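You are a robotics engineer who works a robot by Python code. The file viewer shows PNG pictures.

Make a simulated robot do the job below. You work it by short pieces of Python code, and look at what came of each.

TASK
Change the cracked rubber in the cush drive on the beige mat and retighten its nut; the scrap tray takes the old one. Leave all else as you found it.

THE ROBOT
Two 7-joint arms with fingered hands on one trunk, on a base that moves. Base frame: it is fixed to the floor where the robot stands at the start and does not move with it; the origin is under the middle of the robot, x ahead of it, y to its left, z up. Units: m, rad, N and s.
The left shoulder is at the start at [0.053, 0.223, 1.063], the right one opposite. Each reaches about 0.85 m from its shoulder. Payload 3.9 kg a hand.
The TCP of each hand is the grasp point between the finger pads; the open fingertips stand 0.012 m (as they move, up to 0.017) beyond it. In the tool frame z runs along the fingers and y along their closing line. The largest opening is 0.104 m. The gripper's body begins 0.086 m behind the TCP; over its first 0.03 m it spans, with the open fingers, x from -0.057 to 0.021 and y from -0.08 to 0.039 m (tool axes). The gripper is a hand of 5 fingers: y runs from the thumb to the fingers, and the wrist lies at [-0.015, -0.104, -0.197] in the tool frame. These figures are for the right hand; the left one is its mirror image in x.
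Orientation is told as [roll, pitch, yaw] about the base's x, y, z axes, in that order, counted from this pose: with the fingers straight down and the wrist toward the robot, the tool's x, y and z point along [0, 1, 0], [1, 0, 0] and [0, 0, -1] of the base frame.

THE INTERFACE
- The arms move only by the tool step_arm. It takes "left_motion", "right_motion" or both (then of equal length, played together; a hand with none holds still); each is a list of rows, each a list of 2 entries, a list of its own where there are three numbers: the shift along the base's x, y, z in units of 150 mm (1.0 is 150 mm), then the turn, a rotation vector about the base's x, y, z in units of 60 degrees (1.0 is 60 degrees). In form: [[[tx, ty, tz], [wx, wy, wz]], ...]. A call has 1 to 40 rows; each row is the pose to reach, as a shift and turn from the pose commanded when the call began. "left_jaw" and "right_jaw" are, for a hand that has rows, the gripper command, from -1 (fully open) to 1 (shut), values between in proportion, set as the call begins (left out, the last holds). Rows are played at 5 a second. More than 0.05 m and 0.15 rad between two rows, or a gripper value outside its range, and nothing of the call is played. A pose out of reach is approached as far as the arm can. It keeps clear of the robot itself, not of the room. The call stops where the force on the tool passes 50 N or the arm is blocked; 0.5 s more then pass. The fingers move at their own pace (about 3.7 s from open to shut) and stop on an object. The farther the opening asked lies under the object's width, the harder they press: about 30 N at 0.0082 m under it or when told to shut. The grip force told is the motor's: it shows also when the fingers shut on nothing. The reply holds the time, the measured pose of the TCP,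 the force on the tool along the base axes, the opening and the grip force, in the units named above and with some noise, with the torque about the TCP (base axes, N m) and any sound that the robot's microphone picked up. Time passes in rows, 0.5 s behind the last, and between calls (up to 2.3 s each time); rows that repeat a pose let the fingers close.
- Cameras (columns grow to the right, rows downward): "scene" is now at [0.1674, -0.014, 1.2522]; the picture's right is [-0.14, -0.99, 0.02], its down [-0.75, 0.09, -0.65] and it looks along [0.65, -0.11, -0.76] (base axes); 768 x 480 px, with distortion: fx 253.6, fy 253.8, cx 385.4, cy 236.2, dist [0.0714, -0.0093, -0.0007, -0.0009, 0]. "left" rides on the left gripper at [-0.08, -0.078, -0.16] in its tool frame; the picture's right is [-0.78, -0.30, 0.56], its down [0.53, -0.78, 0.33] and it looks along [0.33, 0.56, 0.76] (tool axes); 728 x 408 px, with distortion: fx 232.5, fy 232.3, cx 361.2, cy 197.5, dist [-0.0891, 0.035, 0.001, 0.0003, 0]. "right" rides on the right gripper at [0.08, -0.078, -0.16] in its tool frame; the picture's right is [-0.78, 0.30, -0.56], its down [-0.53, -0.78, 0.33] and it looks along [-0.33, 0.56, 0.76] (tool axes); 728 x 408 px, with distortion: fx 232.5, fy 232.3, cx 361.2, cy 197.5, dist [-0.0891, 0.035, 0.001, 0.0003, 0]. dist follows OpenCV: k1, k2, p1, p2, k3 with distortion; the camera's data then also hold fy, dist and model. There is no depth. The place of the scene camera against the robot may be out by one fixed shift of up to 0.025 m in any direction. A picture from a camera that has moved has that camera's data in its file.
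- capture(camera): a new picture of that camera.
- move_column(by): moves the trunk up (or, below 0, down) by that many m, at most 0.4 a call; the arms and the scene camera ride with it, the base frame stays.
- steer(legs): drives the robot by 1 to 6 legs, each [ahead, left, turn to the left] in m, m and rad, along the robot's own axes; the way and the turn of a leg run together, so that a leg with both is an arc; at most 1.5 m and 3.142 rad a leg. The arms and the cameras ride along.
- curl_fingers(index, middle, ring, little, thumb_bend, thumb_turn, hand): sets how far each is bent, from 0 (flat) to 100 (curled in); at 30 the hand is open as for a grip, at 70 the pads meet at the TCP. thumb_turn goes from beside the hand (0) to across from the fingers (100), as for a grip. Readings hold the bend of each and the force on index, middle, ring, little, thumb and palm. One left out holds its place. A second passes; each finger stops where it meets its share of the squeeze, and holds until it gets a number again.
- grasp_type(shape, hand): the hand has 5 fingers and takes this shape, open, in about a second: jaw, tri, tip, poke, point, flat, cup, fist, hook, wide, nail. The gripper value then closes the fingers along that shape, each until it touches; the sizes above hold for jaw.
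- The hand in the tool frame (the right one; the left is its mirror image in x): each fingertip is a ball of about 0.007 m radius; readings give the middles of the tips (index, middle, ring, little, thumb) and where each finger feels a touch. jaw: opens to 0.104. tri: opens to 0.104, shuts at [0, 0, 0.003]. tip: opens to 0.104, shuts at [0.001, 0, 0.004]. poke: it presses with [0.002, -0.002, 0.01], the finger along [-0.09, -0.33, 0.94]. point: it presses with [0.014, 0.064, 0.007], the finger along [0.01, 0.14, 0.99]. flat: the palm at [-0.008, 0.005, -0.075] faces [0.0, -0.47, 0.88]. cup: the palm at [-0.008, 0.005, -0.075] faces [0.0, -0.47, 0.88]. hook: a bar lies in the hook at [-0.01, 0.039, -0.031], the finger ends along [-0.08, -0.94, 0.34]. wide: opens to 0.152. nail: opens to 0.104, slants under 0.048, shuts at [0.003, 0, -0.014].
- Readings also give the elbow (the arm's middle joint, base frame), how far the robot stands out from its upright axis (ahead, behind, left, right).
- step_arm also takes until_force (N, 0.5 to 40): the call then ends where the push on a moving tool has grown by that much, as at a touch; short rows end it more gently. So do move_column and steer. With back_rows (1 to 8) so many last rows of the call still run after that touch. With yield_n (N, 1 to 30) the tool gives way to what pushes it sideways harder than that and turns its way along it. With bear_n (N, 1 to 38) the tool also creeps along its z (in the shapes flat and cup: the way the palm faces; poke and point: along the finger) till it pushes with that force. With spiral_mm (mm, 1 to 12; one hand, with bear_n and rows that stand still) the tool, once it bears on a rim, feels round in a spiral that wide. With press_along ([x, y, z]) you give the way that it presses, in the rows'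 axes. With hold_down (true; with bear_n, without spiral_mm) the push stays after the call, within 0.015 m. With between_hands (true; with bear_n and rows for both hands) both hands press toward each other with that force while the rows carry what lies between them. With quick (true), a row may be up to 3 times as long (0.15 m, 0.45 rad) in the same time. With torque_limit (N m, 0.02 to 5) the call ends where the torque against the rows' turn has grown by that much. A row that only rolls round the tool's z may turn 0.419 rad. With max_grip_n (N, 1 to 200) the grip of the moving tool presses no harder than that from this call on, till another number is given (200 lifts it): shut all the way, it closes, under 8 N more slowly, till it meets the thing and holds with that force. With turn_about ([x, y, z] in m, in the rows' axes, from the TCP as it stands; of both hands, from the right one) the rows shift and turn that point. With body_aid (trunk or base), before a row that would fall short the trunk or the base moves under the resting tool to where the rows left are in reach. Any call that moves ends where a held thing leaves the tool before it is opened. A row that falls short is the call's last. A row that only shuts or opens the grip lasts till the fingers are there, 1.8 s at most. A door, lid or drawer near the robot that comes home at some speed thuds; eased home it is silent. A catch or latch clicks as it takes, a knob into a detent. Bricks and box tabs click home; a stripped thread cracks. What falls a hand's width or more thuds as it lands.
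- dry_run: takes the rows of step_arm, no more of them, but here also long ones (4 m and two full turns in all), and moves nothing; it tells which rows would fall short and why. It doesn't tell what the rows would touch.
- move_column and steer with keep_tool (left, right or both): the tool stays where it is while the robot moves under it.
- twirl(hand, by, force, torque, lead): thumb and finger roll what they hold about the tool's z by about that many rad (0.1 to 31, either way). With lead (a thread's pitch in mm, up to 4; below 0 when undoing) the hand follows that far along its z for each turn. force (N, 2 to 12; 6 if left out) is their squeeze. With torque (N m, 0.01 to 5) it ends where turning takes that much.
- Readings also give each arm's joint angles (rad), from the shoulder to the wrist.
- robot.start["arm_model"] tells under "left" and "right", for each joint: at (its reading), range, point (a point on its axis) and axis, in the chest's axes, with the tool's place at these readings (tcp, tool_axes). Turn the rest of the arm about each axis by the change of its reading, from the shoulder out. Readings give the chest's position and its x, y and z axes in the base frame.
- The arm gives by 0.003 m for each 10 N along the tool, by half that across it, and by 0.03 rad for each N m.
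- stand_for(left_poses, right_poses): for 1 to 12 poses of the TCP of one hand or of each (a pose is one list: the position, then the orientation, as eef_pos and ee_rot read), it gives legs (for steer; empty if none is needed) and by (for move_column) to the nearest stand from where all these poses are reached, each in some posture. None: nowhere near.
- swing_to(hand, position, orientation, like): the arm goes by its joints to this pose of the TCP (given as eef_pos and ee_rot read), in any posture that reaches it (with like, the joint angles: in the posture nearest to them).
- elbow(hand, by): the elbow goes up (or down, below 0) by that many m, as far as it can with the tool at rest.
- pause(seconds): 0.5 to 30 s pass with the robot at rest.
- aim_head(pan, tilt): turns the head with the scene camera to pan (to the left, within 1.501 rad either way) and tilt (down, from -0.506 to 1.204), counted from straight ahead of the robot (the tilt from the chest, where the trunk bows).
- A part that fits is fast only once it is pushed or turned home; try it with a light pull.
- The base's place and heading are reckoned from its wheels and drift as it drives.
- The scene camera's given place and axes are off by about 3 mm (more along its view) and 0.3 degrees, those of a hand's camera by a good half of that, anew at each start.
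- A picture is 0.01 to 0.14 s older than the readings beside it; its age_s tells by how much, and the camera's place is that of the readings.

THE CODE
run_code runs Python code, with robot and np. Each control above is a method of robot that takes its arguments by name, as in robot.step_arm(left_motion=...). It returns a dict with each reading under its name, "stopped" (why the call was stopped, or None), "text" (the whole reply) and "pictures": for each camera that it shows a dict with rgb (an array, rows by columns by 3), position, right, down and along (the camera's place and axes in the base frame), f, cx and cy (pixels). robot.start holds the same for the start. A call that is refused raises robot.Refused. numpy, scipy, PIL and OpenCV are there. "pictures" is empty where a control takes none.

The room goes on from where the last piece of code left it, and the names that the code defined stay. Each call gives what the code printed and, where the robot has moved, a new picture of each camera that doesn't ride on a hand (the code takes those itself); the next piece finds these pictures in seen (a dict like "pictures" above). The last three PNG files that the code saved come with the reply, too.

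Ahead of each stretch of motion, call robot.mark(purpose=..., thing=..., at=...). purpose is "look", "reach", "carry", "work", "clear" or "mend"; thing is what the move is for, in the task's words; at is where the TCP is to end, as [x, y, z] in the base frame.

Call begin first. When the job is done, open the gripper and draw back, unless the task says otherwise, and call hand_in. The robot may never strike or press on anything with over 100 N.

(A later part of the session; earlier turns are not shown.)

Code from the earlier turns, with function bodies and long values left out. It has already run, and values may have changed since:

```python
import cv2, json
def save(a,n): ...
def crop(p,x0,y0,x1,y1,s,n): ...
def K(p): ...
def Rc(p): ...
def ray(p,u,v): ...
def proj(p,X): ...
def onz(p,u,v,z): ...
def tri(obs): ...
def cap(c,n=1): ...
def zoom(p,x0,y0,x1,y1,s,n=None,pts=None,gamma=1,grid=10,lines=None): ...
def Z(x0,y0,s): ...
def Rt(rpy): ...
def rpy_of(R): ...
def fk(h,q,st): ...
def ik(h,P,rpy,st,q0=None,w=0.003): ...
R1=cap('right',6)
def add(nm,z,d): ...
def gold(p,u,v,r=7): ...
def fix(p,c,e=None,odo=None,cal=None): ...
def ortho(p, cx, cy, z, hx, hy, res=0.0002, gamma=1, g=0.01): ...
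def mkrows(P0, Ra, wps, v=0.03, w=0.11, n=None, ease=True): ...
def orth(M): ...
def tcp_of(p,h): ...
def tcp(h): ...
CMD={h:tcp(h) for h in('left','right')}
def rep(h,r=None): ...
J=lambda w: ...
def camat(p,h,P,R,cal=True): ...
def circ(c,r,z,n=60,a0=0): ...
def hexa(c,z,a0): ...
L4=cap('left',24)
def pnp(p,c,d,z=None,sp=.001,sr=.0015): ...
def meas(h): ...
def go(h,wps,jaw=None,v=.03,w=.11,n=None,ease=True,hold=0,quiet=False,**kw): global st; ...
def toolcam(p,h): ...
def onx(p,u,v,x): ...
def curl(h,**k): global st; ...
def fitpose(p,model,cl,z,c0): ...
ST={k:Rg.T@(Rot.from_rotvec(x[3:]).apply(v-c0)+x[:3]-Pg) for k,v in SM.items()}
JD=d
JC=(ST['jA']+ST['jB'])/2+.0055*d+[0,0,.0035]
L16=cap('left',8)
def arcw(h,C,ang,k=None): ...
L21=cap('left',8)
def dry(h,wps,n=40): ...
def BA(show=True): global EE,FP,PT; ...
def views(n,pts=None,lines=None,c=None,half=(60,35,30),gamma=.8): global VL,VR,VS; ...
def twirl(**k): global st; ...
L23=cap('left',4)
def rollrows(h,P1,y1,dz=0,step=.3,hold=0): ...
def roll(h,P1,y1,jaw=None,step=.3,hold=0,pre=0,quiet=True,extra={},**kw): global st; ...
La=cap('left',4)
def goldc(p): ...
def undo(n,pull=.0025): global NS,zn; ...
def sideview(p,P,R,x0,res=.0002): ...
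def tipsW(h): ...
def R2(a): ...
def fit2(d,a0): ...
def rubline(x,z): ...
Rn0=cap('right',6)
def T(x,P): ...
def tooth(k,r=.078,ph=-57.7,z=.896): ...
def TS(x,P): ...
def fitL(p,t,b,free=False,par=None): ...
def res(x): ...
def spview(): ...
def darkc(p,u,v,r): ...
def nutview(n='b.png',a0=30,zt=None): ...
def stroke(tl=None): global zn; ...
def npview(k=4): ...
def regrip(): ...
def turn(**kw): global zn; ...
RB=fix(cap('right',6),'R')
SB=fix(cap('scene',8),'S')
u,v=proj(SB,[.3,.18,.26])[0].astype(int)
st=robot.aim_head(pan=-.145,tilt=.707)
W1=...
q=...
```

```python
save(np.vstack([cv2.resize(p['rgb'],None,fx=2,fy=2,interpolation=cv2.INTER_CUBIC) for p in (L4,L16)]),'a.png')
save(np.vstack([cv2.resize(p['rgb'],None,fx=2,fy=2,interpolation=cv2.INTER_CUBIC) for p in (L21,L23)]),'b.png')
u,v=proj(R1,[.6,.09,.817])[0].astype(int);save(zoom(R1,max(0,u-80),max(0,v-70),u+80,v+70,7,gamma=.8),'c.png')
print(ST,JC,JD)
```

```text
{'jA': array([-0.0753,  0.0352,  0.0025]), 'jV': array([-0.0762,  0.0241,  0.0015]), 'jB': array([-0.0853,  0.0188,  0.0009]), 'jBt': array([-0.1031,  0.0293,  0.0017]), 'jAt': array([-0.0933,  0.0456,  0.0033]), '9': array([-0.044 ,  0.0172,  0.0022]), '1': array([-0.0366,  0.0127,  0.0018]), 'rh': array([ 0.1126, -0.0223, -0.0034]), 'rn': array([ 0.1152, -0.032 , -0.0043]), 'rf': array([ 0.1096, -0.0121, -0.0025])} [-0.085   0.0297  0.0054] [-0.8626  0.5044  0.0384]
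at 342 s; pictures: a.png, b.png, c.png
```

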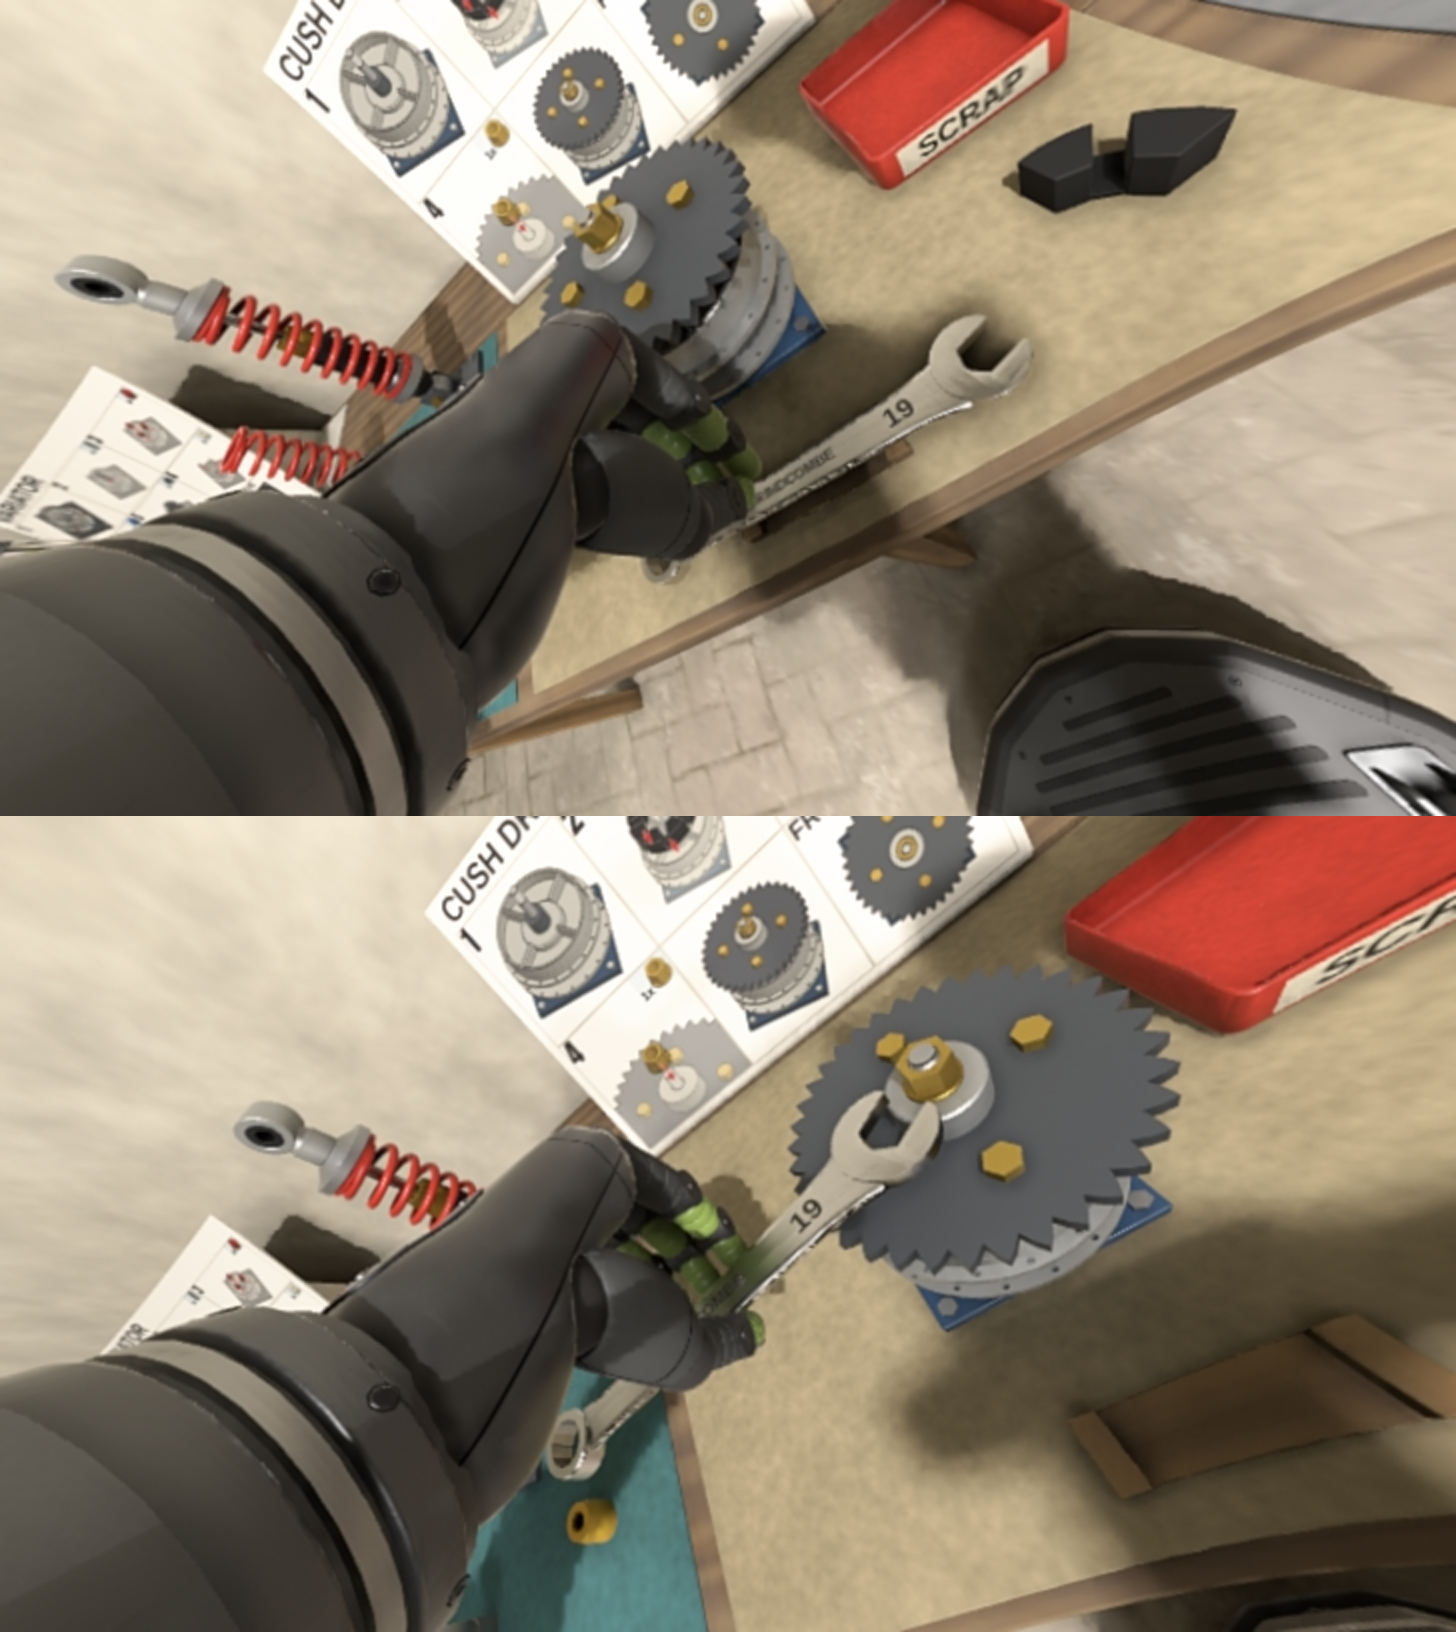

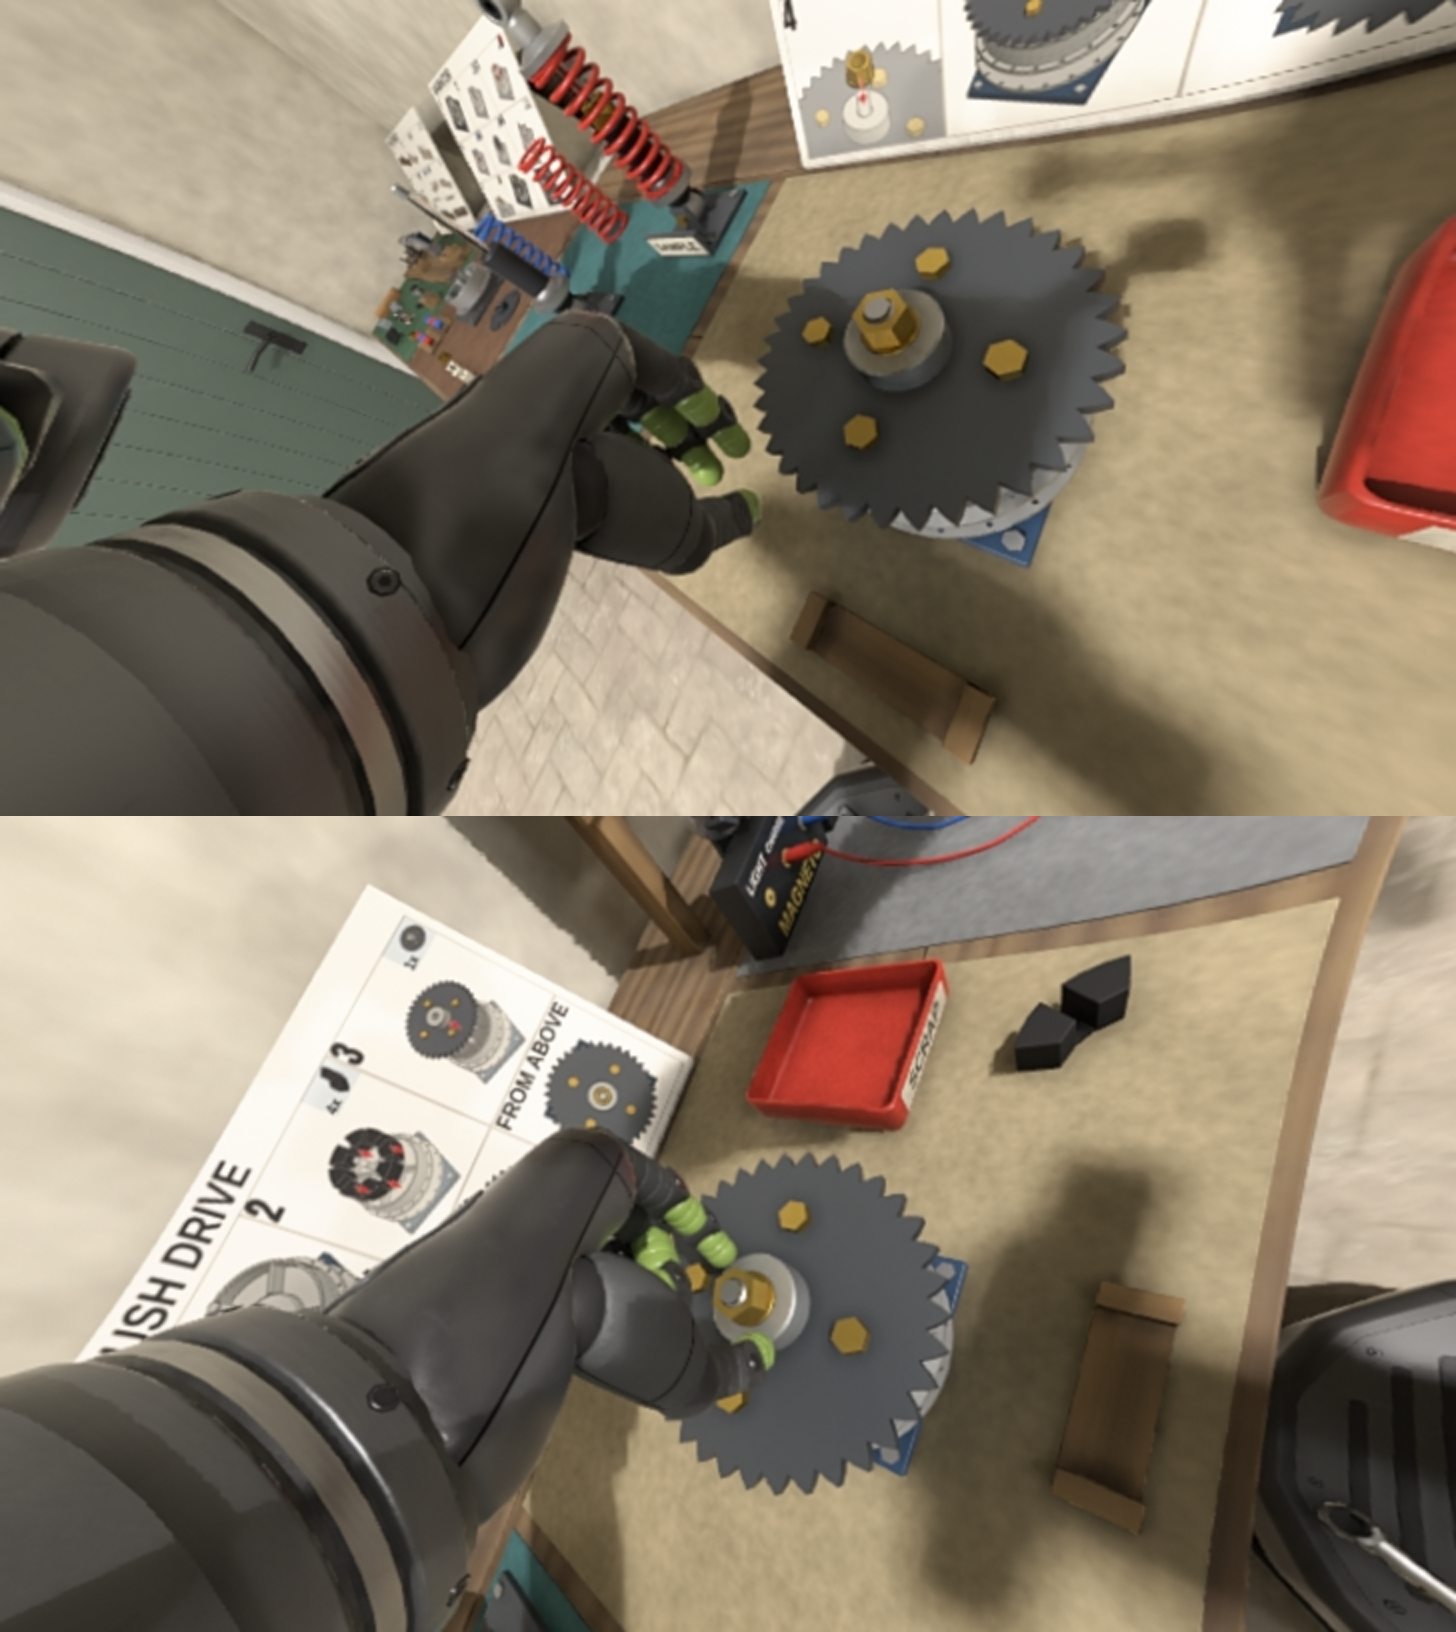

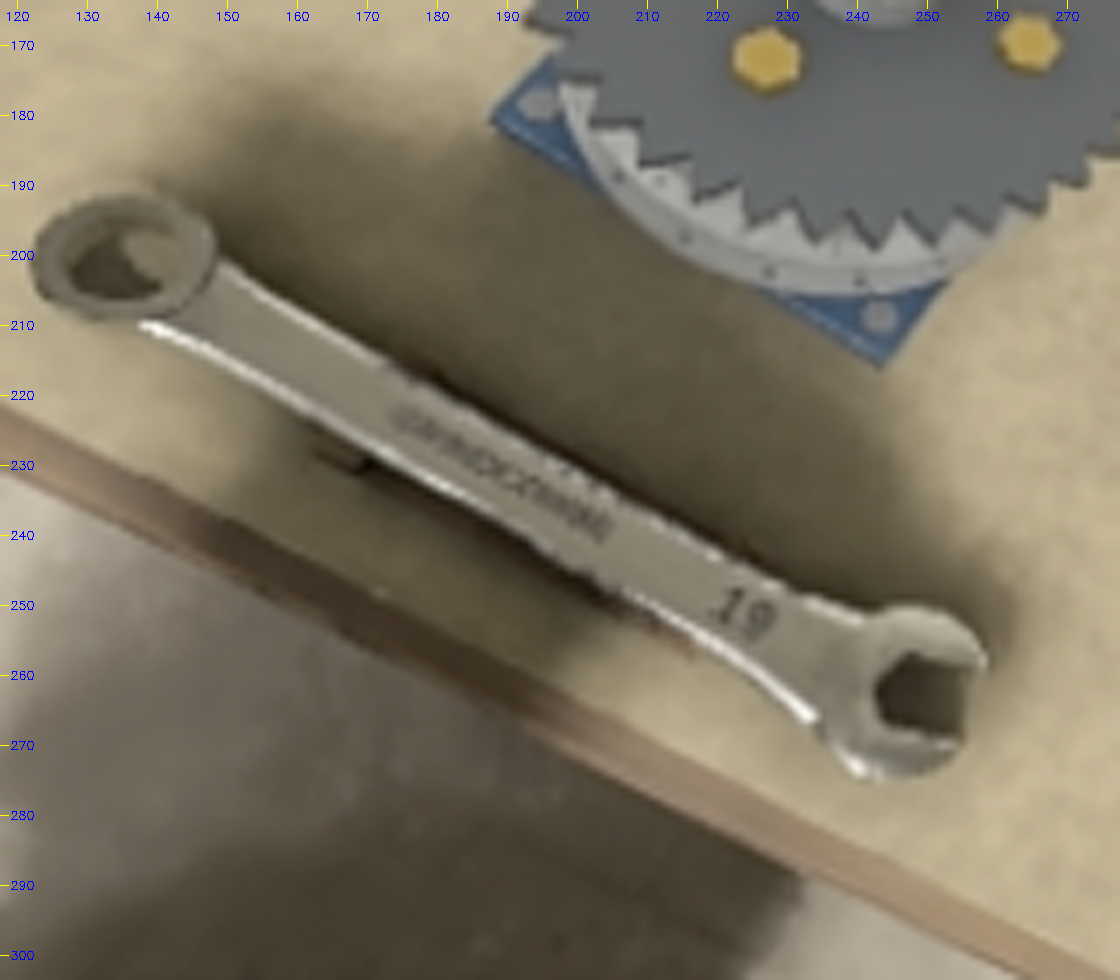

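```python
robot.mark(purpose='clear',thing='nut',at=[.734,.102,.97])
rows=[[[0.,0,0],[0.,0,0]]]*2+mkrows(*CMD['left'],[([.734,.102,.965],[0,0,-.4])],v=.015)
st=robot.step_arm(left_motion=rows,left_jaw=float(J(.05)));CMD['left']=(np.array([.734,.102,.965]),Rt([0,0,-.4]));rep('left')
NL1=fix(cap('left',8),'L');NR1=fix(cap('right',8),'R');NS1=fix(cap('scene',8),'S')
save(np.hstack([ortho(p,.7347,.1001,.9252,.022,.022,.0001,.7,.01) for p in (NL1,NR1,NS1)]),'a.png')
robot.mark(purpose='mend',thing='spanner',at=[.294,.183,.266])
go('left',[([.70,.16,.99],[0,0,-.42])]+W1[1:6],v=.036,w=.11)
print(st['left_elbow'],st['left_joint angles'],st['chest position'])
B1=fix(cap('left',8),'L');save(cv2.resize(B1['rgb'],None,fx=2,fy=2,interpolation=cv2.INTER_CUBIC),'b.png')
```

```text
t 345.2 STOP None
  left tcp [0.7336 0.102  0.9651] [ 0.0037 -0.0033 -0.4036] read [0.7337, 0.1014, 0.9659] [0.003, -0.004, -0.402] cmd [0.734 0.102 0.965] [ 0.   0.  -0.4]
  F [0.0, 0.4, 0.9] M [0.03, 0.0, 0.01] w 0.0503 g 0.1 ff [0.1, 0.1, 0.0, 0.0, 0.1, 0.0]
   left joints allow a turn about the tool's z of [2.094, -2.443]
t 353.1 STOP None
  left tcp [0.33   0.28   0.4607] [-0.0011 -0.0019 -2.2035] read [0.3302, 0.2789, 0.4607] [0.002, 0.0, -2.203] cmd [0.33 0.28 0.46] [ 0.   0.  -2.2]
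  F [-0.3, 0.3, 0.4] M [-0.01, 0.01, -0.01] w 0.0503 g 0.1 ff [0.0, 0.0, 0.0, 0.1, 0.1, 0.0]
   left joints allow a turn about the tool's z of [3.142, -5.061]
[0.3726, 0.5228, 0.9072] [0.972, 0.915, -2.136, 1.686, 1.826, -0.445, -1.859] [0.1858, 0.0508, 1.0673]
at 353 s; pictures: scene, a.png, b.png
```

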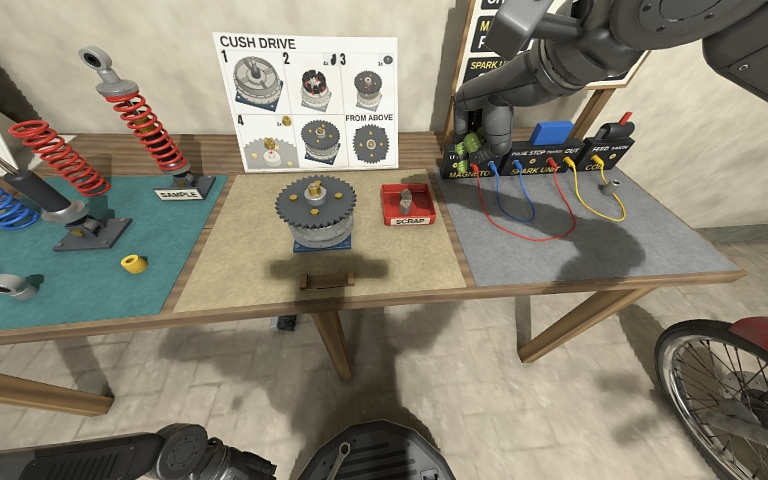

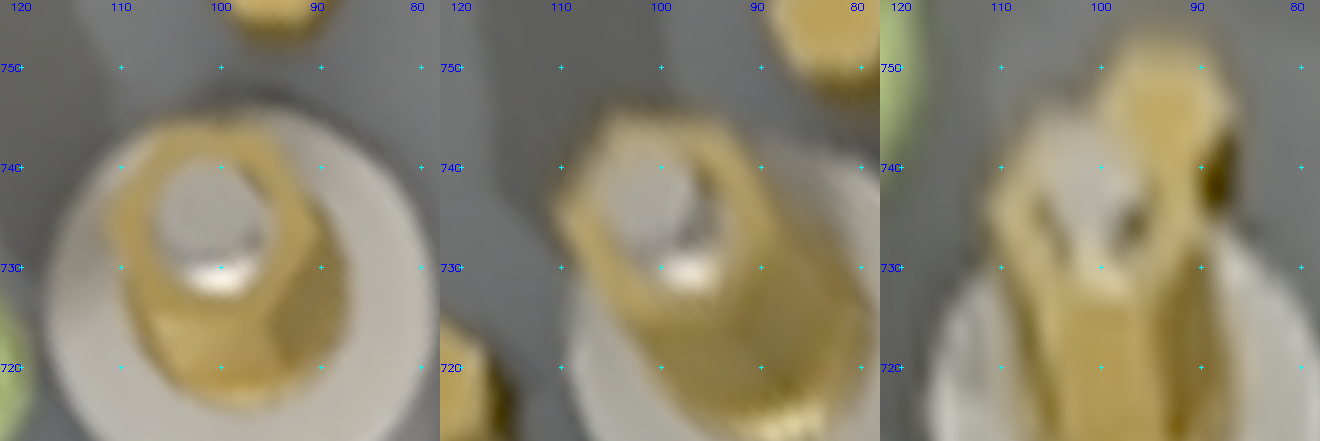

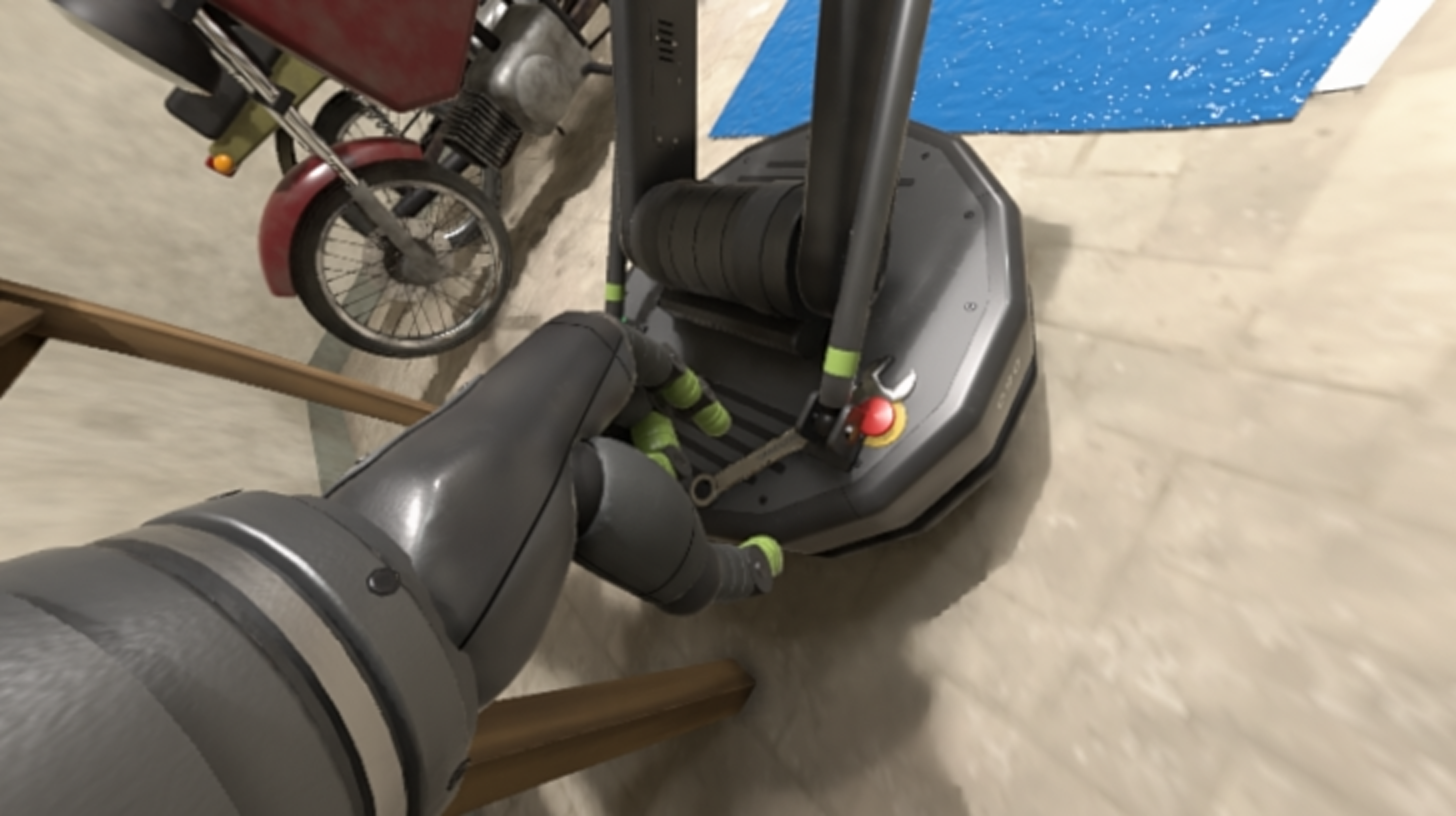

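```python
st=robot.move_column(by=-.09)
CMD['left']=meas('left');CMD['right']=meas('right');rep('left');rep('right')
print(st['left_elbow'],st['left_joint angles'],st['chest position'])
B2=fix(cap('left',8),'L')
save(zoom(B1,335,165,475,265,9,gamma=.6),'a.png')
u,v=proj(B2,[.3,.18,.26])[0].astype(int);print(u,v)
save(zoom(B2,u-90,v-65,u+90,v+65,7,gamma=.6),'b.png')
RB2=fix(cap('right',8),'R');save(np.vstack([B2['rgb'],RB2['rgb']]),'c.png')
```

```text
t 354.9 STOP None
  left tcp [0.3295 0.2796 0.3704] [ 0.001  -0.0027 -2.205 ] read [0.3307, 0.2796, 0.3711] [0.003, -0.002, -2.203] cmd [0.3301 0.2796 0.3707] [ 0.002  -0.0024 -2.204 ]
  F [0.5, -0.1, -0.3] M [-0.05, 0.02, -0.01] w 0.0503 g 0.2 ff [0.0, 0.1, 0.0, 0.0, 0.1, 0.0]
t 354.9 STOP None
  right tcp [ 0.6185 -0.1307  0.9414] [ 0.0015 -0.0031  0.3056] read [0.6178, -0.131, 0.9418] [0.001, -0.003, 0.304] cmd [ 0.6182 -0.1308  0.9416] [ 0.0013 -0.003   0.3048]
  F [-0.2, 1.0, 0.6] M [-0.01, -0.03, -0.01] w 0.0002 g 0.1 ff [0.0, 0.1, 0.0, 0.1, 0.1, 0.0]
[0.3058, 0.5474, 0.7822] [0.522, 1.052, -1.407, 1.817, 1.398, -0.716, -1.724] [0.2298, 0.051, 0.9674]
367 207
at 355 s; pictures: scene, a.png, b.png, c.png
```

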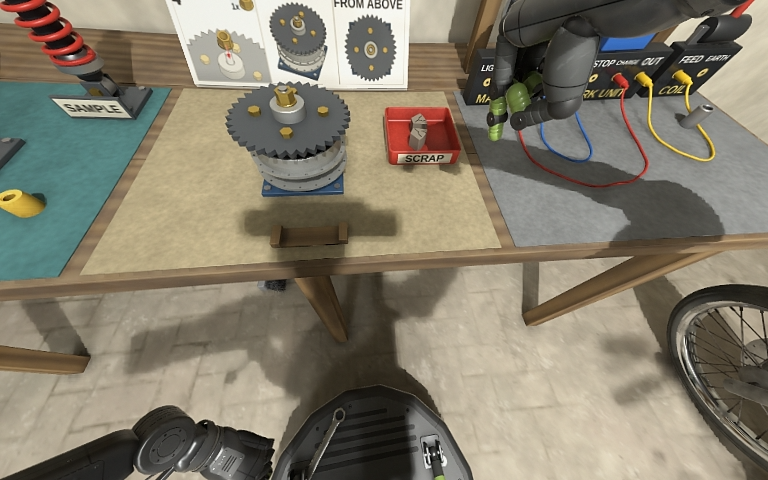

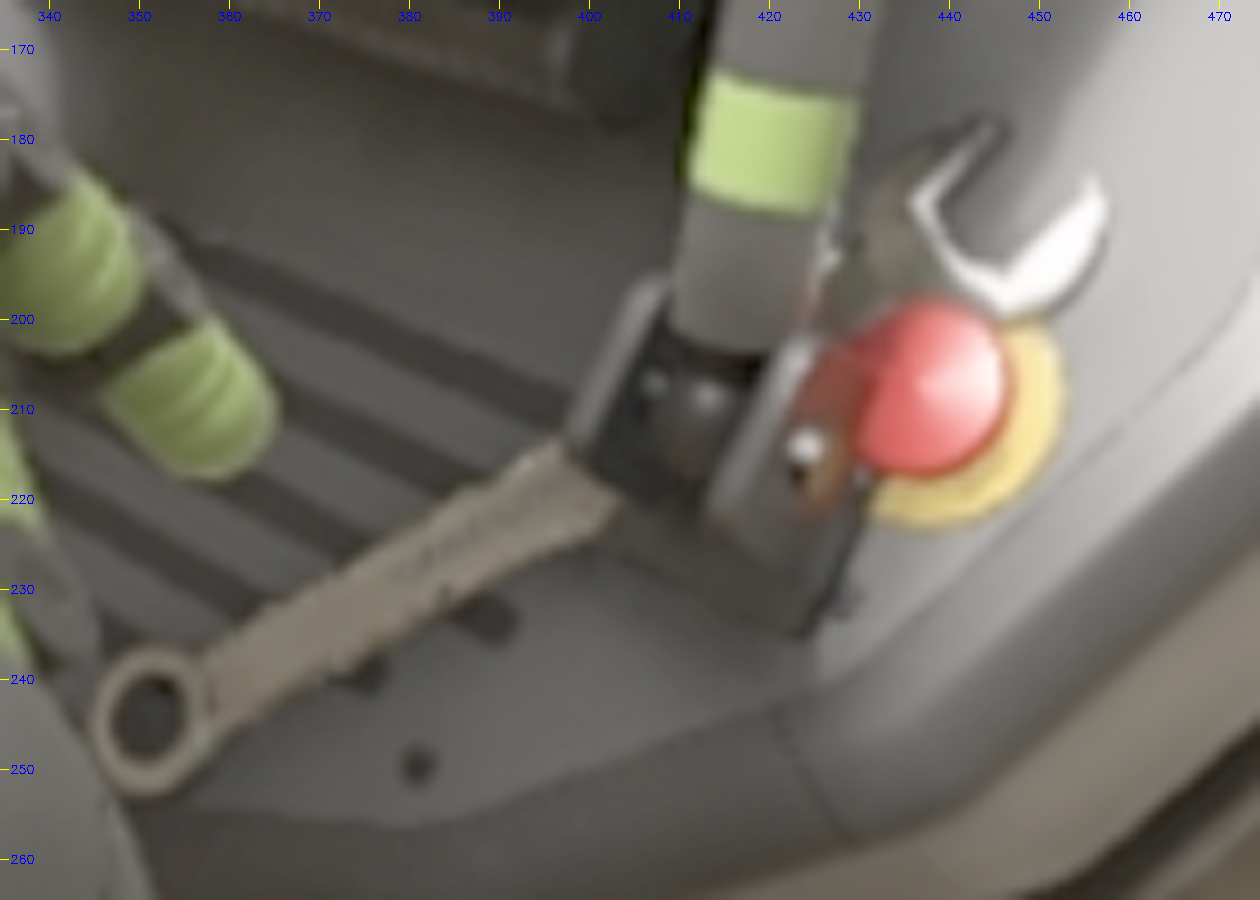

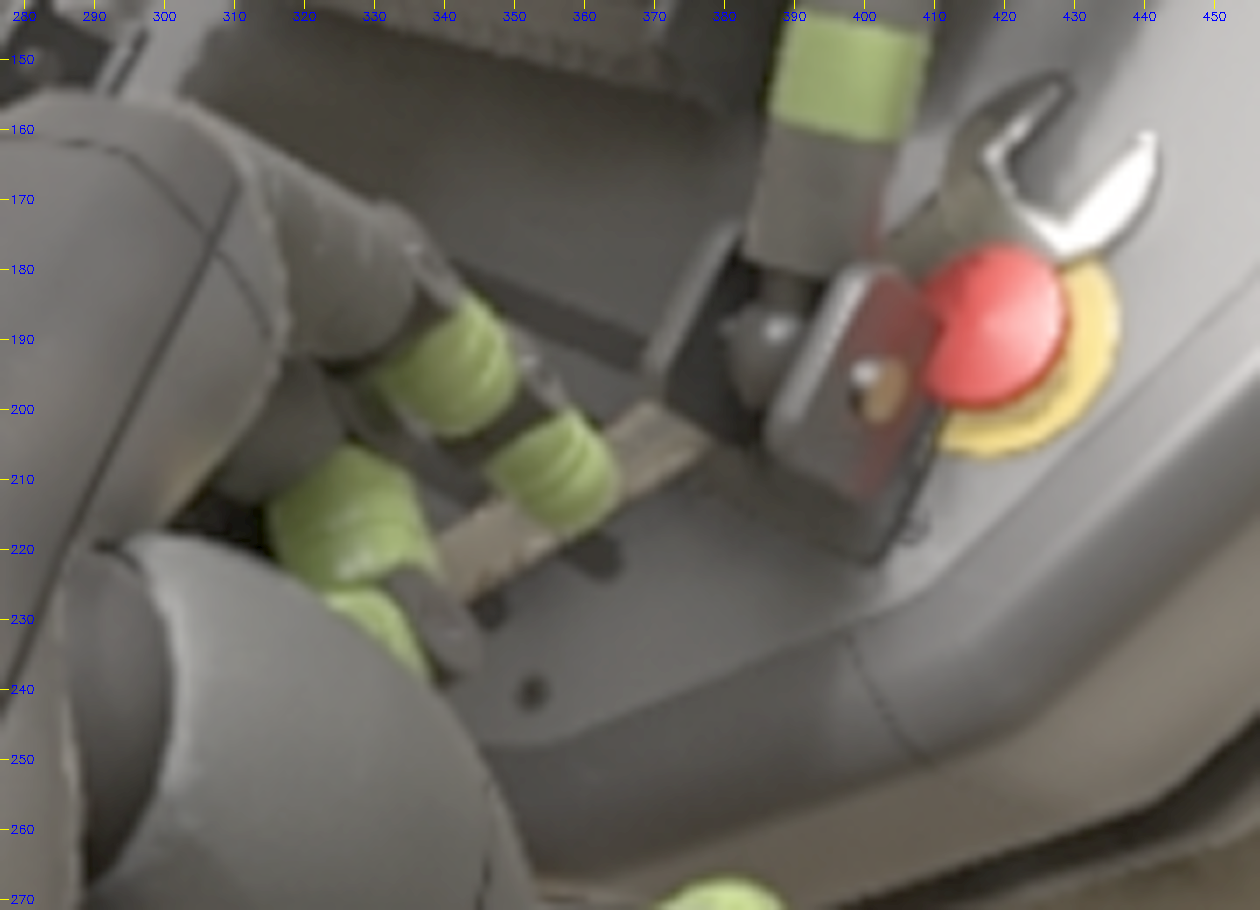

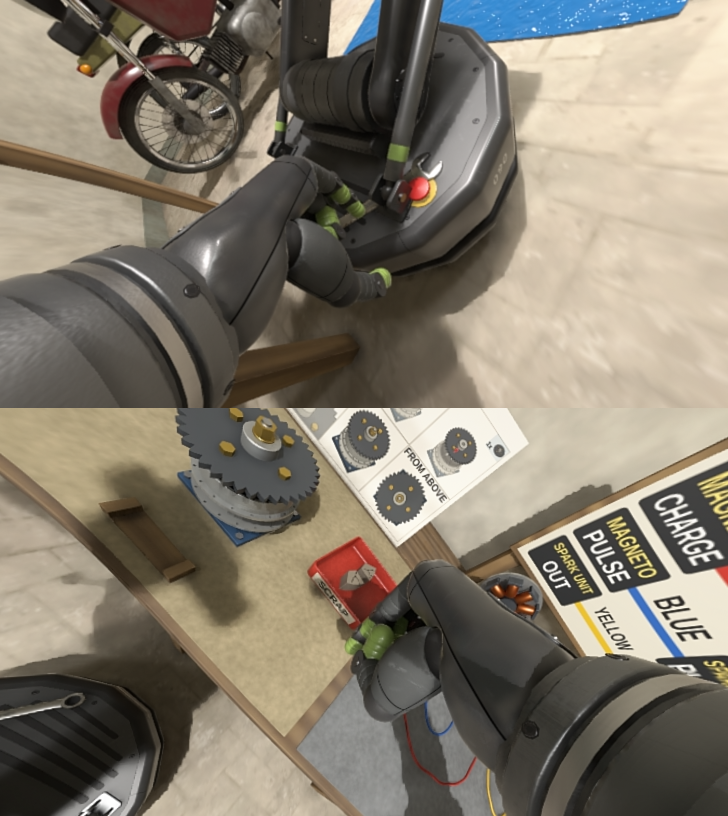

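```python
SB2=fix(cap('scene',8),'S')
z1=Z(335,165,9);z2=Z(277,142,7);zr=Z(0,250,6)
ring,e=tri([(B1,*z1(152,720)),(RB,*zr(538,246))]);print('ring',ring,e)
for k,a,b in [('jV',(945,265),(1012,212)),('jAt',(985,120),(1055,75)),('jBt',(1092,178),(1147,132)),('screw',(418,765),(532,690)),('brk',(805,635),(872,562))]:
    X_,e=tri([(B1,*z1(*a)),(B2,*z2(*b))]+([(RB,*zr(352,202))] if k=='screw' else []));print(k,X_,e)
save(np.hstack([ortho(p,.31,.13,.259,.13,.15,.0005,.6,.02) for p in (B1,SB2,RB)]),'a.png')
save(zoom(SB2,270,380,480,480,7,gamma=.6),'b.png')
```

```text
ring [0.3763 0.1164 0.2603] [array([-0.1,  0.4]), array([-0.3,  0.3])]
jV [0.2232 0.2278 0.2488] [array([ 0.2, -0.1]), array([-0.2,  0.2])]
jAt [0.1936 0.2236 0.2504] [array([ 0.4, -0.3]), array([-0.5,  0.4])]
jBt [0.1966 0.2433 0.2408] [array([-0.,  0.]), array([ 0., -0.])]
screw [0.3555 0.1739 0.2497] [array([0.3, 0.1]), array([-0.4,  0.5]), array([-0.5,  0.5])]
brk [0.2984 0.235  0.2504] [array([-0.,  0.]), array([ 0., -0.])]
at 355 s; pictures: a.png, b.png
```

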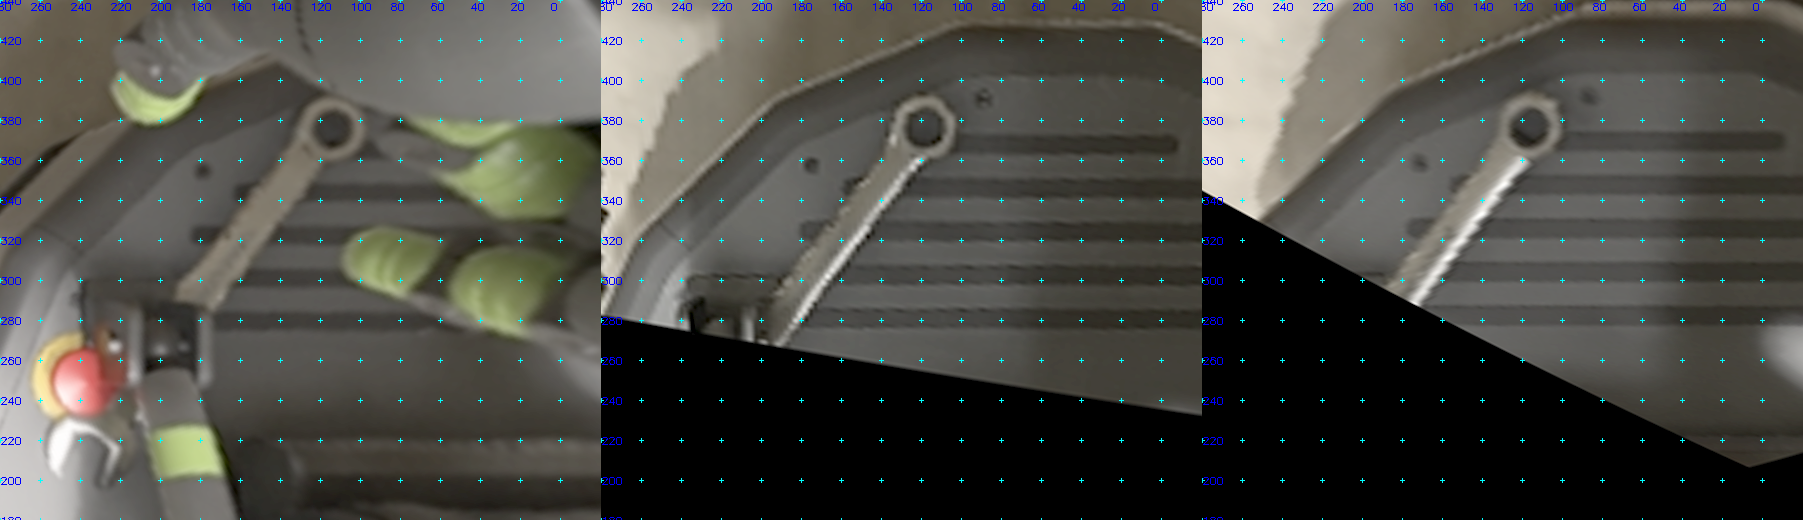

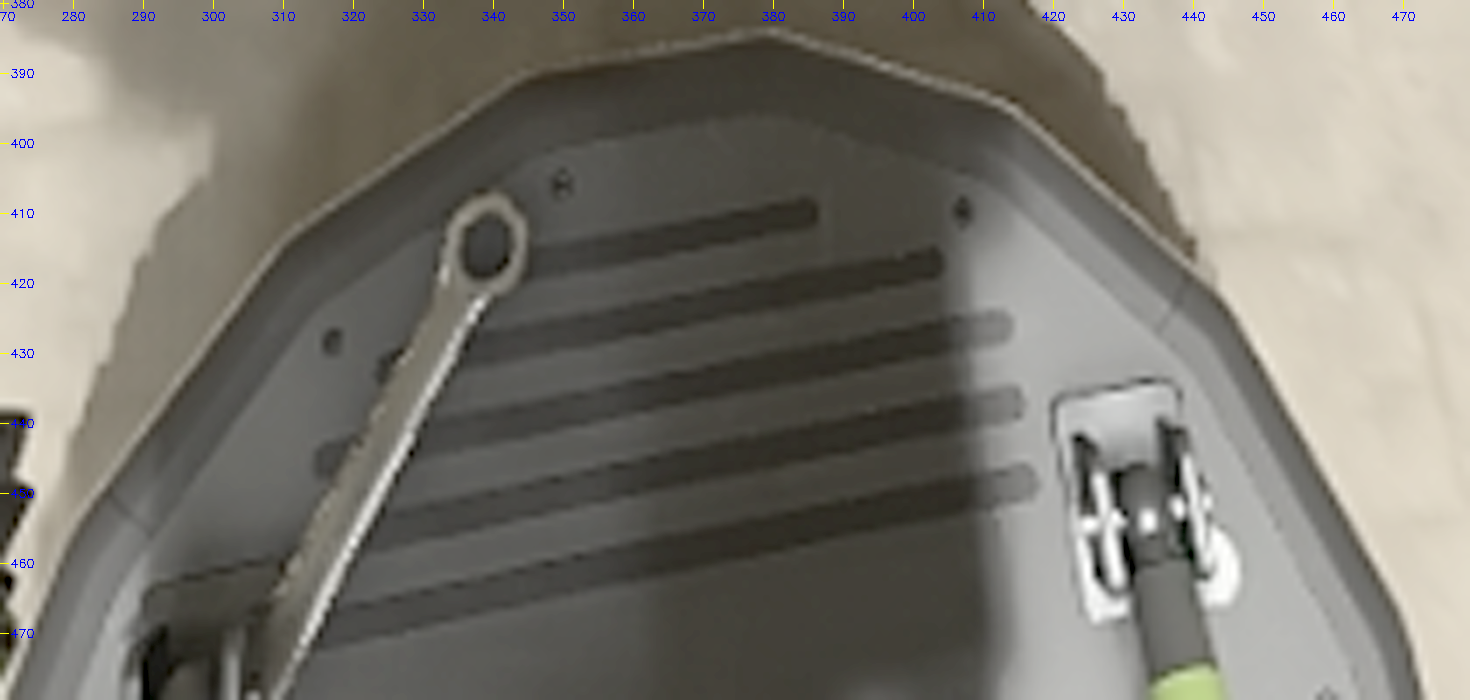

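```python
print(st['left_fingertips'])
IT=np.array([-.0012,.0305,.0045])
YD=[0,0,-2.55];RING=np.array([.3765,.1167,.260])
TP=RING+[0,0,.018]-Rt(YD)@IT;print(TP)
robot.mark(purpose='mend',thing='spanner',at=[float(v) for v in TP-[0,0,.018]])
dry('left',[([.38,.18,.325],[0,0,-2.45]),(TP,YD),(TP-[0,0,.022],YD),(TP+[0,-.14,-.022],[0,0,-2.8]),([.318,.073,.258],[0,0,-2.83])],n=20)
go('left',[([.38,.18,.325],[0,0,-2.45]),(TP+[-.001,.004,.008],YD),(TP,YD)],v=.02)
print(tipsW('left'),st['left_fingertips'],st['left_elbow'])
B3=fix(cap('left',8),'L');SB3=fix(cap('scene',8),'S');RB3=fix(cap('right',8),'R')
views('a.png',c=RING+[0,0,.008],half=(45,25,25),gamma=.6,lines=[circ(RING,.01,.26),circ(RING,.0155,.26)],pts=tipsW('left')[:1])
save(cv2.resize(B3['rgb'],None,fx=2,fy=2,interpolation=cv2.INTER_CUBIC),'b.png')
```

```text
[[-0.0001, 0.0326, 0.0027], [0.0082, -0.0042, -0.0473], [0.0246, -0.0069, -0.0562], [0.0374, -0.0096, -0.0612], [0.0007, -0.0325, 0.0027]]
[0.4025 0.1327 0.2825]
left hand would fall short: row 9, 10, 11, 12, 13, 14, 15, 16, 17, 18, 19, 20 (row 9: the arm would meet the robot's body; short by 0.006 m and 0.0 rad; no clear posture reaches the last pose from here; it does with the base -0.141 m ahead and -0.141 to the left; with body_aid the robot looks for a place from which the rows are in reach)
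left fingertips at the last pose, as now bent (base frame): [[0.287, 0.062, 0.253], [0.324, 0.066, 0.304], [0.332, 0.051, 0.313], [0.337, 0.04, 0.319], [0.349, 0.082, 0.254]]
t 358.4 STOP None
  left tcp [0.4012 0.1336 0.2822] [-0.0022  0.0006 -2.5495] read [0.4013, 0.1332, 0.2813] [-0.003, 0.003, -2.548] cmd [0.4025 0.1327 0.2825] [ 0.    0.   -2.55]
  F [-0.4, 0.0, 0.5] M [0.02, -0.01, 0.02] w 0.0503 g 0.0 ff [0.1, 0.0, 0.0, 0.1, 0.0, 0.0]
   left joints allow a turn about the tool's z of [2.618, -2.094]
[[0.3742 0.1153 0.279 ]
 [0.4093 0.1288 0.329 ]
 [0.4207 0.1167 0.3379]
 [0.4301 0.1076 0.3429]
 [0.4286 0.151  0.2791]] [[-0.0001, 0.0326, 0.0027], [0.0082, -0.0042, -0.0473], [0.0246, -0.0069, -0.0562], [0.0374, -0.0096, -0.0612], [0.0007, -0.0325, 0.0027]] [0.3864, 0.3826, 0.6716]
at 358 s; pictures: scene, a.png, b.png
```

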